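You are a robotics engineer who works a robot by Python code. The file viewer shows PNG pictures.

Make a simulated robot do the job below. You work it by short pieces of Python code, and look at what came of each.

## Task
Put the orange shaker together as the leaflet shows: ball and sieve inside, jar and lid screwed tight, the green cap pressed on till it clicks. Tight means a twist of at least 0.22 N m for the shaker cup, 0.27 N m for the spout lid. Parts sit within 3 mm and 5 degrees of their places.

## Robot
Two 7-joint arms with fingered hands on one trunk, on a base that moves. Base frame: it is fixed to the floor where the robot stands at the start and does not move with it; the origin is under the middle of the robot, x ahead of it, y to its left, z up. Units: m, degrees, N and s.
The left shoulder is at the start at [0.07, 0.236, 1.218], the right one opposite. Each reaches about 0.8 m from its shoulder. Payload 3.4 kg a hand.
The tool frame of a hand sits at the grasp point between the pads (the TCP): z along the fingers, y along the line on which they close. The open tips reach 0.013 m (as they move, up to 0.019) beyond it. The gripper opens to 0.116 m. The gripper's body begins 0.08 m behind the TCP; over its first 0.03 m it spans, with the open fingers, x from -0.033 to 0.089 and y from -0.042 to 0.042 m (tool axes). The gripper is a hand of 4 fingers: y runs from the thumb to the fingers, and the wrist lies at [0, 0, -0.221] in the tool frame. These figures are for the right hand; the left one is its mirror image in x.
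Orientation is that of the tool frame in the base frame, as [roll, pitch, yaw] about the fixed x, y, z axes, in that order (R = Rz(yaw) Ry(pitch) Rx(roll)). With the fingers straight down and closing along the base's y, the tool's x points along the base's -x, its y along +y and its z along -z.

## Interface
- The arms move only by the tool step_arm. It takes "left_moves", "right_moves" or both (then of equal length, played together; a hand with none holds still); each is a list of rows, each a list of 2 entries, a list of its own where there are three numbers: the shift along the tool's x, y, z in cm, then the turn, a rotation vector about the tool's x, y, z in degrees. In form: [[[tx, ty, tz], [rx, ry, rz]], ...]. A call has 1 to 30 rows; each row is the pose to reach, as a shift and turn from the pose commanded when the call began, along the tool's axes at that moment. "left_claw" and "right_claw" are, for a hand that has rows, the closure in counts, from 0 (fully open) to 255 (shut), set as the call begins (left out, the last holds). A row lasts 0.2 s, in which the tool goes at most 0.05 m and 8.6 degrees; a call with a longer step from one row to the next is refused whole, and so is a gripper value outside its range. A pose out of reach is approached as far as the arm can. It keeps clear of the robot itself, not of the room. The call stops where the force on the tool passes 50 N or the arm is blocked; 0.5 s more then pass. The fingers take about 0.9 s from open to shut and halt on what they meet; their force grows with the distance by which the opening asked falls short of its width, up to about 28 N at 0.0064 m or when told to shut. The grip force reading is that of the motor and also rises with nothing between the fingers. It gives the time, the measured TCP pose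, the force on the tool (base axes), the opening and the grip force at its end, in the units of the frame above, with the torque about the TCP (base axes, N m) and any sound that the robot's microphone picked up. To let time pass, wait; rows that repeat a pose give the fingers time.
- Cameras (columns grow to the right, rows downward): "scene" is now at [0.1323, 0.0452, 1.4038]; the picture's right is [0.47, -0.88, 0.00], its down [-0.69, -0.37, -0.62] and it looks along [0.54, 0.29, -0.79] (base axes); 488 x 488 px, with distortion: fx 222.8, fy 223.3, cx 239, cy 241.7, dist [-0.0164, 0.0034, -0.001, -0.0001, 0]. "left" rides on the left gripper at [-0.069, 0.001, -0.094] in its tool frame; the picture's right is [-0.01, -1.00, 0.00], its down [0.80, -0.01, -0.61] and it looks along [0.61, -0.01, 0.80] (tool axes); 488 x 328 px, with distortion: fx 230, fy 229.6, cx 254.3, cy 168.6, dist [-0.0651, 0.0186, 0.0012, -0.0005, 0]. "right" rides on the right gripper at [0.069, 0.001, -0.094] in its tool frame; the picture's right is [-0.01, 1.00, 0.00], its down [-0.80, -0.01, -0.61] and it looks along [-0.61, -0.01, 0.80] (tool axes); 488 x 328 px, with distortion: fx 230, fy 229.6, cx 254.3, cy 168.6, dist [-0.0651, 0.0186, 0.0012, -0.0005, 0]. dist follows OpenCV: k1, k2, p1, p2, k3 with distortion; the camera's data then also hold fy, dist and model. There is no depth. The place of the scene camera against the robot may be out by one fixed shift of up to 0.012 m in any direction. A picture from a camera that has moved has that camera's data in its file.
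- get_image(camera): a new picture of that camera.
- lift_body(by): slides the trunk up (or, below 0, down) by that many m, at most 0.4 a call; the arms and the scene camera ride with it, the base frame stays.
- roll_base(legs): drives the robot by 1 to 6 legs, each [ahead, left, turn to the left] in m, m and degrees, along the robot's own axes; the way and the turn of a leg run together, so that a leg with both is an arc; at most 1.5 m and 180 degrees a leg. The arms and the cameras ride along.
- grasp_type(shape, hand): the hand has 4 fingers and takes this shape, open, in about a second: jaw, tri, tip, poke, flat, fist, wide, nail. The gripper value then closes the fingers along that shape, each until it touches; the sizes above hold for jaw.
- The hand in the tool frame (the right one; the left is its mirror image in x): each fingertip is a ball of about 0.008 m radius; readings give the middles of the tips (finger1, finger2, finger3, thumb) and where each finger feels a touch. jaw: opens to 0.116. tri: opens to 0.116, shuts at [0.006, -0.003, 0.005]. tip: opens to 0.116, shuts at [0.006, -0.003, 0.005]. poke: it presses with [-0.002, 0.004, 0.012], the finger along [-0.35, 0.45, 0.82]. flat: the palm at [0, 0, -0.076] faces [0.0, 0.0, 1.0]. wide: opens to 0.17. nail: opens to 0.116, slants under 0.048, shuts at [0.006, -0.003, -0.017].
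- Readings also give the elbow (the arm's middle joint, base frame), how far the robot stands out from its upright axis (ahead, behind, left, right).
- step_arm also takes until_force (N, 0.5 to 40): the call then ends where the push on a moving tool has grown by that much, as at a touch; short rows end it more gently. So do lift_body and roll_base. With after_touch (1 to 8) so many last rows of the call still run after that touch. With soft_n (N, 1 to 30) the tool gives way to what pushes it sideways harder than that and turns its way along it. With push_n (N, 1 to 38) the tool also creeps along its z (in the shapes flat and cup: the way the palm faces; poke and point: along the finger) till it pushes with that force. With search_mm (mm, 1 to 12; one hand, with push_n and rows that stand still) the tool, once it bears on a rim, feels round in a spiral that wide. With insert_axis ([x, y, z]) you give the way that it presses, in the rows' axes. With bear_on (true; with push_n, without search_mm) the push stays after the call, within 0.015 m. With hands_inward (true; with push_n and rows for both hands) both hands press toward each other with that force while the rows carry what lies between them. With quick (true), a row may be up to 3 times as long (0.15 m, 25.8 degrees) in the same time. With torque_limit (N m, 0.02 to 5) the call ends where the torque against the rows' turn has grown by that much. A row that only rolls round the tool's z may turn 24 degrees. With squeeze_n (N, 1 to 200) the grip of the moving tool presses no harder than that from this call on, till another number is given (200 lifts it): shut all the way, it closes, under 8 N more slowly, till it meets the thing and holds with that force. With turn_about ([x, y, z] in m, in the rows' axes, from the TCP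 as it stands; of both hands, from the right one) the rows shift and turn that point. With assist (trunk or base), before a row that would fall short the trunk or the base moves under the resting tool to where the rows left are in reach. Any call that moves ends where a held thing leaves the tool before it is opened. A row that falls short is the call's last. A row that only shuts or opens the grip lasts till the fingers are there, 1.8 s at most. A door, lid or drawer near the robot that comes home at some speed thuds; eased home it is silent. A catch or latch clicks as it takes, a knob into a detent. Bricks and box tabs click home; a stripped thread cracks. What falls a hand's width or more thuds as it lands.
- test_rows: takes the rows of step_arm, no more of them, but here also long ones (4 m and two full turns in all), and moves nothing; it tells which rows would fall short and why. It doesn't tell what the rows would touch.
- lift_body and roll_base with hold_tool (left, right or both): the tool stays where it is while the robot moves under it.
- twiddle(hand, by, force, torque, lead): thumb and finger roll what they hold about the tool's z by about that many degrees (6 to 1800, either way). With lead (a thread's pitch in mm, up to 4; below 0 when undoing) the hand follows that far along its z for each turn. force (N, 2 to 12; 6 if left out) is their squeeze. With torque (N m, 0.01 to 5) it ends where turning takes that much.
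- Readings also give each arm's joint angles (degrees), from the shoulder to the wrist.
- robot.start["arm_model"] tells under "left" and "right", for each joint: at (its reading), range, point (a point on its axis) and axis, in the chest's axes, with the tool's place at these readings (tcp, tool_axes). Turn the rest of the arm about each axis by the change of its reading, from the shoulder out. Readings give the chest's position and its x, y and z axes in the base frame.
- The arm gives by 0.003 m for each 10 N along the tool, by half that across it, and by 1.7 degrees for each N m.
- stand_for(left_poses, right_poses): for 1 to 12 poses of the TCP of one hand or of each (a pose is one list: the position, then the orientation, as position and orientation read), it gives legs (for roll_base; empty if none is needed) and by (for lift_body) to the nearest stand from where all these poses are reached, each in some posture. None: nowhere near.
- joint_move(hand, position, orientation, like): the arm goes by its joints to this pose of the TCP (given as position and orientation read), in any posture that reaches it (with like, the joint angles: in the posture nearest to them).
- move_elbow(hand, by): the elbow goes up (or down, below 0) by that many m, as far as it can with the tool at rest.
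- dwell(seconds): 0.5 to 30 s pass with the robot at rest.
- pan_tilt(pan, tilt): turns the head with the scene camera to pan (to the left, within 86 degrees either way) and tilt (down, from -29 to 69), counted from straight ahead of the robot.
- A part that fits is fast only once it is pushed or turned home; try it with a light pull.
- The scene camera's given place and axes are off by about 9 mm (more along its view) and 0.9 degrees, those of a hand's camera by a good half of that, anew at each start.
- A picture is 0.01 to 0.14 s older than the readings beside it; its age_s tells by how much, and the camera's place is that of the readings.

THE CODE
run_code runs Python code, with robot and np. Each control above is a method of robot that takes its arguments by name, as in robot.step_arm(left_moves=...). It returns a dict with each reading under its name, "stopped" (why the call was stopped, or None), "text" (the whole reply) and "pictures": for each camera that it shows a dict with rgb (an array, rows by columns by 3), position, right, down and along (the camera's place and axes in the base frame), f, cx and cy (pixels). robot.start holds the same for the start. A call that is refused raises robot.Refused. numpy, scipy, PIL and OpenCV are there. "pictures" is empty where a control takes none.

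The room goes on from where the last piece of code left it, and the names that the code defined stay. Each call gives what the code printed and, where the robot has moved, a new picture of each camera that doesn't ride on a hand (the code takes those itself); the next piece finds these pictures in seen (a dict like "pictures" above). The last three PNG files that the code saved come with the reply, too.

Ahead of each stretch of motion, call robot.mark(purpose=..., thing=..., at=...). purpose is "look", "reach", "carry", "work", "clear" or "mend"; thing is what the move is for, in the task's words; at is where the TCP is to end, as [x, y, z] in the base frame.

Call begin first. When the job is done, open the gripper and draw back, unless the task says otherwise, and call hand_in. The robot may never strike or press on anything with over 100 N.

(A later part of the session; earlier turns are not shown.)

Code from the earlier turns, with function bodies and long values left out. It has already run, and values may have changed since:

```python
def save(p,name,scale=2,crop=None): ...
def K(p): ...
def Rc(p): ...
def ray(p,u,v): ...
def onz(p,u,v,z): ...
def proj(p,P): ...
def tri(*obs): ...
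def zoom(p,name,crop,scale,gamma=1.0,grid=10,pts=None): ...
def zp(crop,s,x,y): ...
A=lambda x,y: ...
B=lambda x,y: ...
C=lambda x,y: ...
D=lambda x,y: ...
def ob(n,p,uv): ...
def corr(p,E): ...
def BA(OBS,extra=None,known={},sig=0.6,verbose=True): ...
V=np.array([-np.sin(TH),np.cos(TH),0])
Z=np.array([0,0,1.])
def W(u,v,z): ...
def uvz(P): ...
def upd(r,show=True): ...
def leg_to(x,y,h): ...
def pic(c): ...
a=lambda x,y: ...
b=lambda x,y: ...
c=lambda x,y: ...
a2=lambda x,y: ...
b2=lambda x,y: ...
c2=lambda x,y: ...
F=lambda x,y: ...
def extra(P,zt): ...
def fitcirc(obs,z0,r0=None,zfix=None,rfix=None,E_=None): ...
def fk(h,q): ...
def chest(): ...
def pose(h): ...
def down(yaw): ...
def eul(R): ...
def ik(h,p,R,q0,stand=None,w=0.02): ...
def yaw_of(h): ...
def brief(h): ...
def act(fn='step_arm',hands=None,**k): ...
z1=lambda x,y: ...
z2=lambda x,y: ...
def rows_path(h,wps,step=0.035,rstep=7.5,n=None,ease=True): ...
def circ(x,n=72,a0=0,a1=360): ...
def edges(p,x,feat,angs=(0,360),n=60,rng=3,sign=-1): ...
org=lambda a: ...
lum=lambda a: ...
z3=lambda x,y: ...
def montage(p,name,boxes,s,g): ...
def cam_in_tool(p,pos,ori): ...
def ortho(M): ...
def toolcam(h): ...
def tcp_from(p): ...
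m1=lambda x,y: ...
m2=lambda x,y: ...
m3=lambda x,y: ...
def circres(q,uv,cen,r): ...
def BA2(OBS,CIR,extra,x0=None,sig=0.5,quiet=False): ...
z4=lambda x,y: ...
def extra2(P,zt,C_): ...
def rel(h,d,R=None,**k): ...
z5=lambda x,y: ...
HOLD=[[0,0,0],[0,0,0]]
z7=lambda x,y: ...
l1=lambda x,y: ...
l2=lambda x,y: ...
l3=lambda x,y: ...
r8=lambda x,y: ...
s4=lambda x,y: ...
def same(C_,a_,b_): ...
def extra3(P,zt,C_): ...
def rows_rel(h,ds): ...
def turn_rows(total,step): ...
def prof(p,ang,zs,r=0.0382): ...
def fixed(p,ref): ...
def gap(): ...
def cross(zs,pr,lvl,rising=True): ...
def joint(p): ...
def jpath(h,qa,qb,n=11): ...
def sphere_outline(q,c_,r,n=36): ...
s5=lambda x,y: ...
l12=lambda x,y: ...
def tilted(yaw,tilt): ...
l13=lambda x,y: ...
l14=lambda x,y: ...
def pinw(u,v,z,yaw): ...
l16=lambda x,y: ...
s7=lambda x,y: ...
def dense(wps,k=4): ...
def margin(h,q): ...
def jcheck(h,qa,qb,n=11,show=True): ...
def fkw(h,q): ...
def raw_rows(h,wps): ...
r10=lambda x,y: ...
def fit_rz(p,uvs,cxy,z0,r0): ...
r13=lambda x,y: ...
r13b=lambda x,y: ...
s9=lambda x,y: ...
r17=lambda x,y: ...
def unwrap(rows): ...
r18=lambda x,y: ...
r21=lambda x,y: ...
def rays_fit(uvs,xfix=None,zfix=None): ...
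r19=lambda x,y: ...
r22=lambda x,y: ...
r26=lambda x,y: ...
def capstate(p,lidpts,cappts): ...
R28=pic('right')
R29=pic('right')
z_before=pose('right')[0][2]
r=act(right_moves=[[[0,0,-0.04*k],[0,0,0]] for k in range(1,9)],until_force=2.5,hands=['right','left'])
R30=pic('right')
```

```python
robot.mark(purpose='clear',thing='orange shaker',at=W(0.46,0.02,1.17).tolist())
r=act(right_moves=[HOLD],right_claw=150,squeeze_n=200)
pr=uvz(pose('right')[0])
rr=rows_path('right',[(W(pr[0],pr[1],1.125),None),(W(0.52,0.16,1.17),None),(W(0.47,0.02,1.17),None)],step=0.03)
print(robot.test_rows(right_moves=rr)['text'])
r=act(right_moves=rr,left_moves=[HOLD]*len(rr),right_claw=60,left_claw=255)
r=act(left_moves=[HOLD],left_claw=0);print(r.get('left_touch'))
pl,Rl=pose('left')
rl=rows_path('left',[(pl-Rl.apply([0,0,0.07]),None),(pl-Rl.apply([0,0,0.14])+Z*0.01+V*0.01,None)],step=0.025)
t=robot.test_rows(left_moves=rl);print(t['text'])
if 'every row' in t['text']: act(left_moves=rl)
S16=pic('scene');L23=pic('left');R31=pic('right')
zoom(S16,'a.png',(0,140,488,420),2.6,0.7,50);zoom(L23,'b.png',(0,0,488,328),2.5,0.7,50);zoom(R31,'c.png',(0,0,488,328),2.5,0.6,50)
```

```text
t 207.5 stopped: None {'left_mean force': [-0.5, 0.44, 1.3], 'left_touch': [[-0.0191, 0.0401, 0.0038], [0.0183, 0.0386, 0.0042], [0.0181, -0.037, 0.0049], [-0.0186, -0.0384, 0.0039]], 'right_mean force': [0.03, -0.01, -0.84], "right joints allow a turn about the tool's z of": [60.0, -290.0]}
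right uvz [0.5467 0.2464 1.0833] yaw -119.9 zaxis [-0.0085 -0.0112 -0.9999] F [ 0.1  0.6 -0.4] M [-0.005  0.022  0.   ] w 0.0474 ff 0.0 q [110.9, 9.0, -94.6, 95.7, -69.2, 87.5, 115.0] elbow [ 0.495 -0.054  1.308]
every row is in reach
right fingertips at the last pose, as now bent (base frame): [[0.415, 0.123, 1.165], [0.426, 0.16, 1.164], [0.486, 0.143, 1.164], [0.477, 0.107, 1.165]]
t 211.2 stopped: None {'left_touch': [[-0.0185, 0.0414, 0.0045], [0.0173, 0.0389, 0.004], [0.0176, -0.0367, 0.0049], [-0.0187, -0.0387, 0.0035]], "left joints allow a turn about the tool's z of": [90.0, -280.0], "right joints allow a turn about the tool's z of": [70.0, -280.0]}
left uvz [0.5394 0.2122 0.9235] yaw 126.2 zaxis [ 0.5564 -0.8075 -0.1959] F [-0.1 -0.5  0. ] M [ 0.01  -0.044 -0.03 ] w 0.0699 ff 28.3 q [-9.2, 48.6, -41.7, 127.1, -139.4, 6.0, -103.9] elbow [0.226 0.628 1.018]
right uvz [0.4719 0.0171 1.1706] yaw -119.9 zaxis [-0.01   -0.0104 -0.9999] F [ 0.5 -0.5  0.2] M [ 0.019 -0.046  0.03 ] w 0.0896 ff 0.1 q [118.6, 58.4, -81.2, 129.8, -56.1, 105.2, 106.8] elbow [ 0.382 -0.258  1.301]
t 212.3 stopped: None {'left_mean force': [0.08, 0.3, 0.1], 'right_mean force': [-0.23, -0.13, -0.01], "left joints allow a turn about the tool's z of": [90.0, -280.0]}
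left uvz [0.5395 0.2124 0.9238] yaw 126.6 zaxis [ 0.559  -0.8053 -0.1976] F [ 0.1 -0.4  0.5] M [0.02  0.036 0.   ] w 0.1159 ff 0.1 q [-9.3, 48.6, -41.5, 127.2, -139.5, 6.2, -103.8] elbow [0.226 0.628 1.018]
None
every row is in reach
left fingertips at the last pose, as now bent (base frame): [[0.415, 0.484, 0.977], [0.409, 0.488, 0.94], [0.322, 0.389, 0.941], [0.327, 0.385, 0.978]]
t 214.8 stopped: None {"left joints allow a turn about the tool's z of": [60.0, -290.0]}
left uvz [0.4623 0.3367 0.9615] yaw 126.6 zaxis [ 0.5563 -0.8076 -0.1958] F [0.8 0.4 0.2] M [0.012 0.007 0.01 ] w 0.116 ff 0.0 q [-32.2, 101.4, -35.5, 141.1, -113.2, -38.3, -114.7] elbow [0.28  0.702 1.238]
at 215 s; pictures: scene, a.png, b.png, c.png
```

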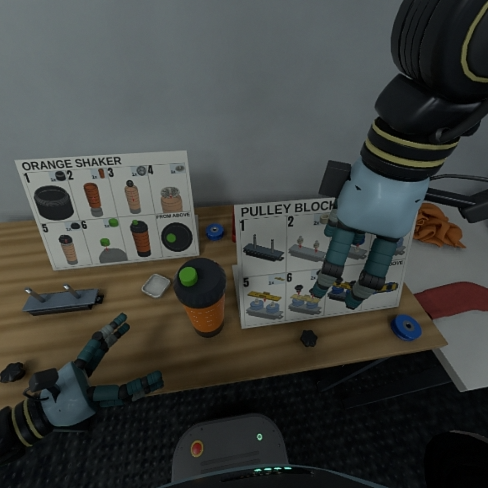

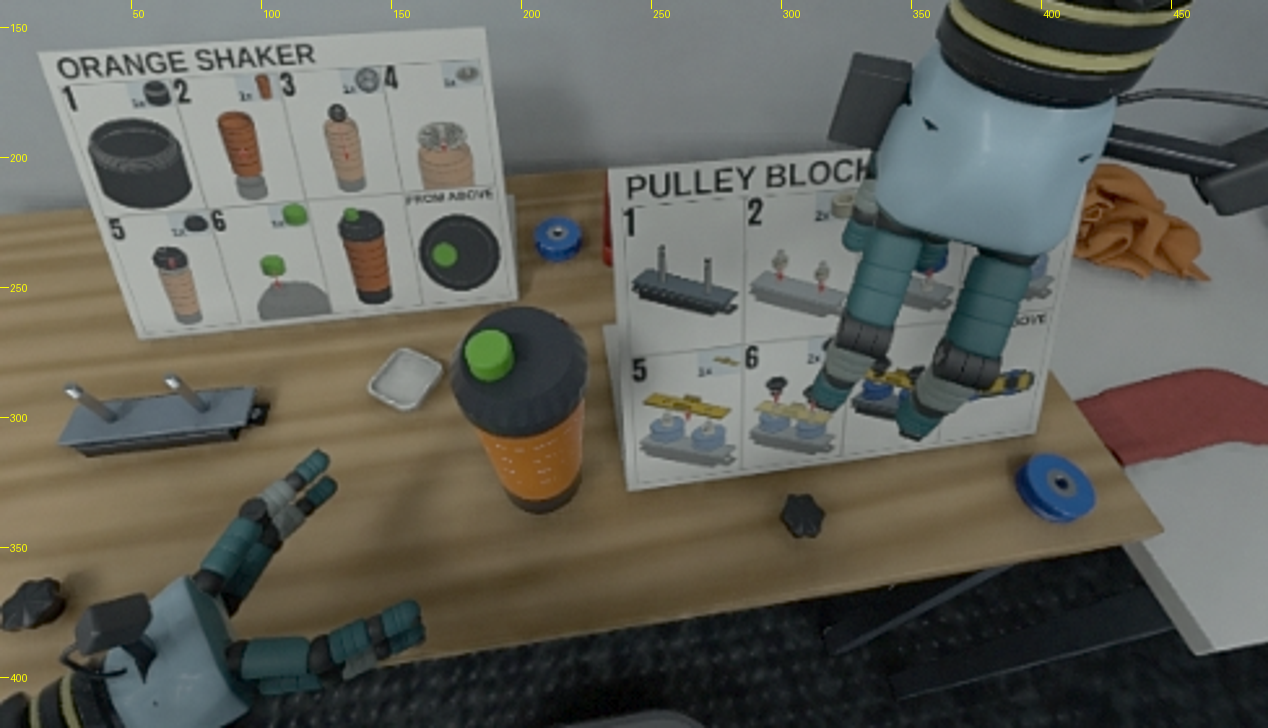

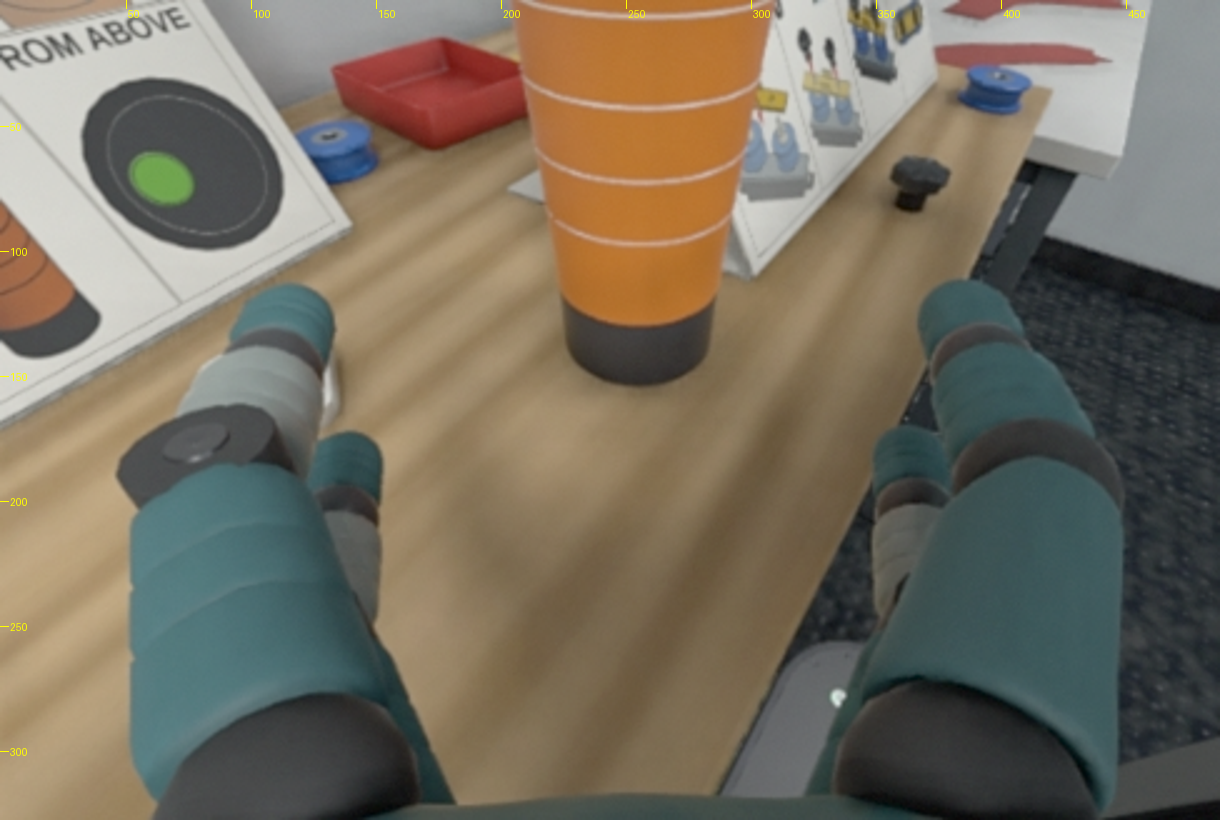

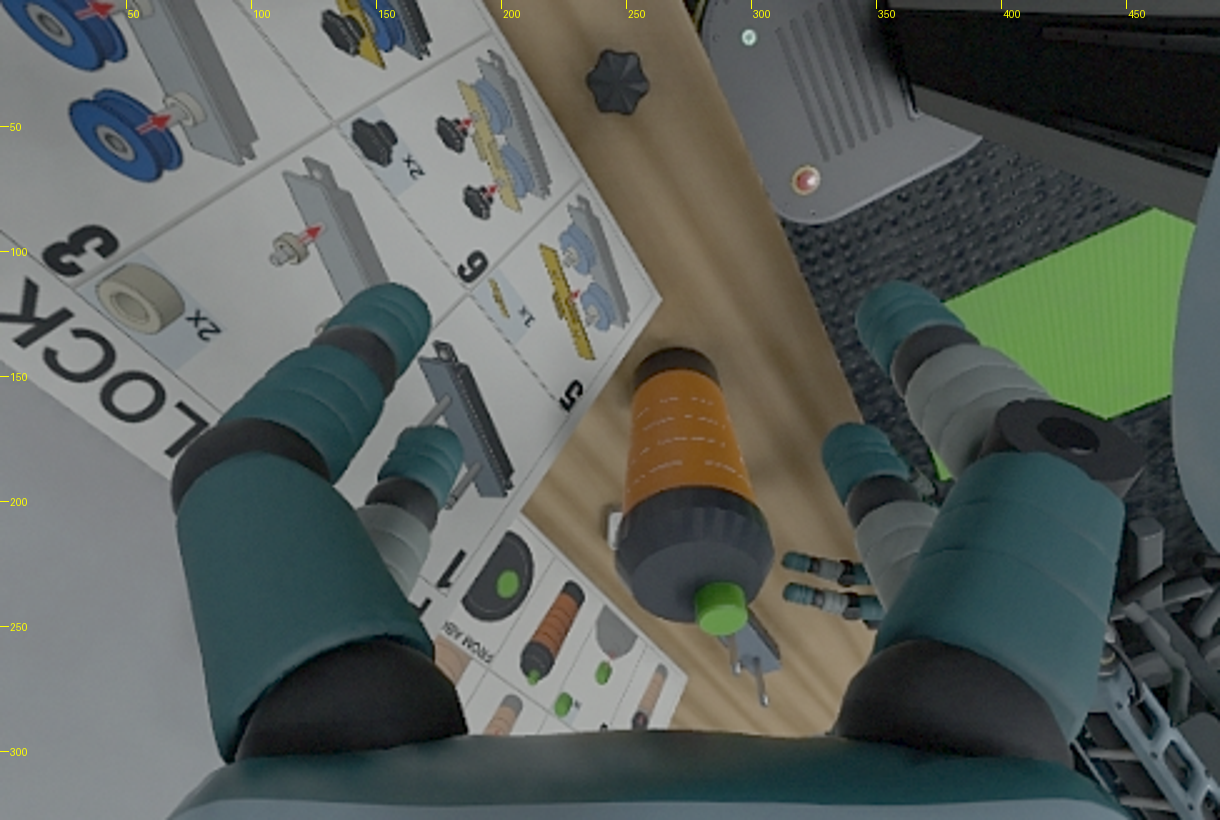

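```python
zoom(R31,'a.png',(235,130,325,265),8,0.55,10)
```

```text
at 215 s; pictures: a.png
```

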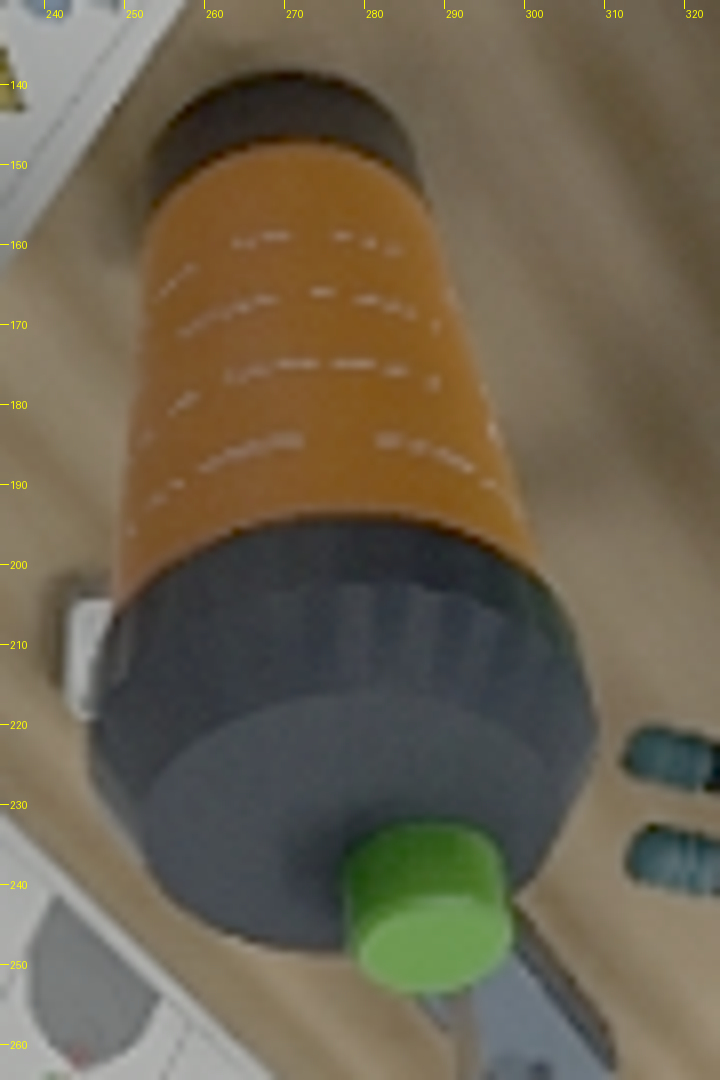

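Request:
hand_in()

```text
Handed in.
```

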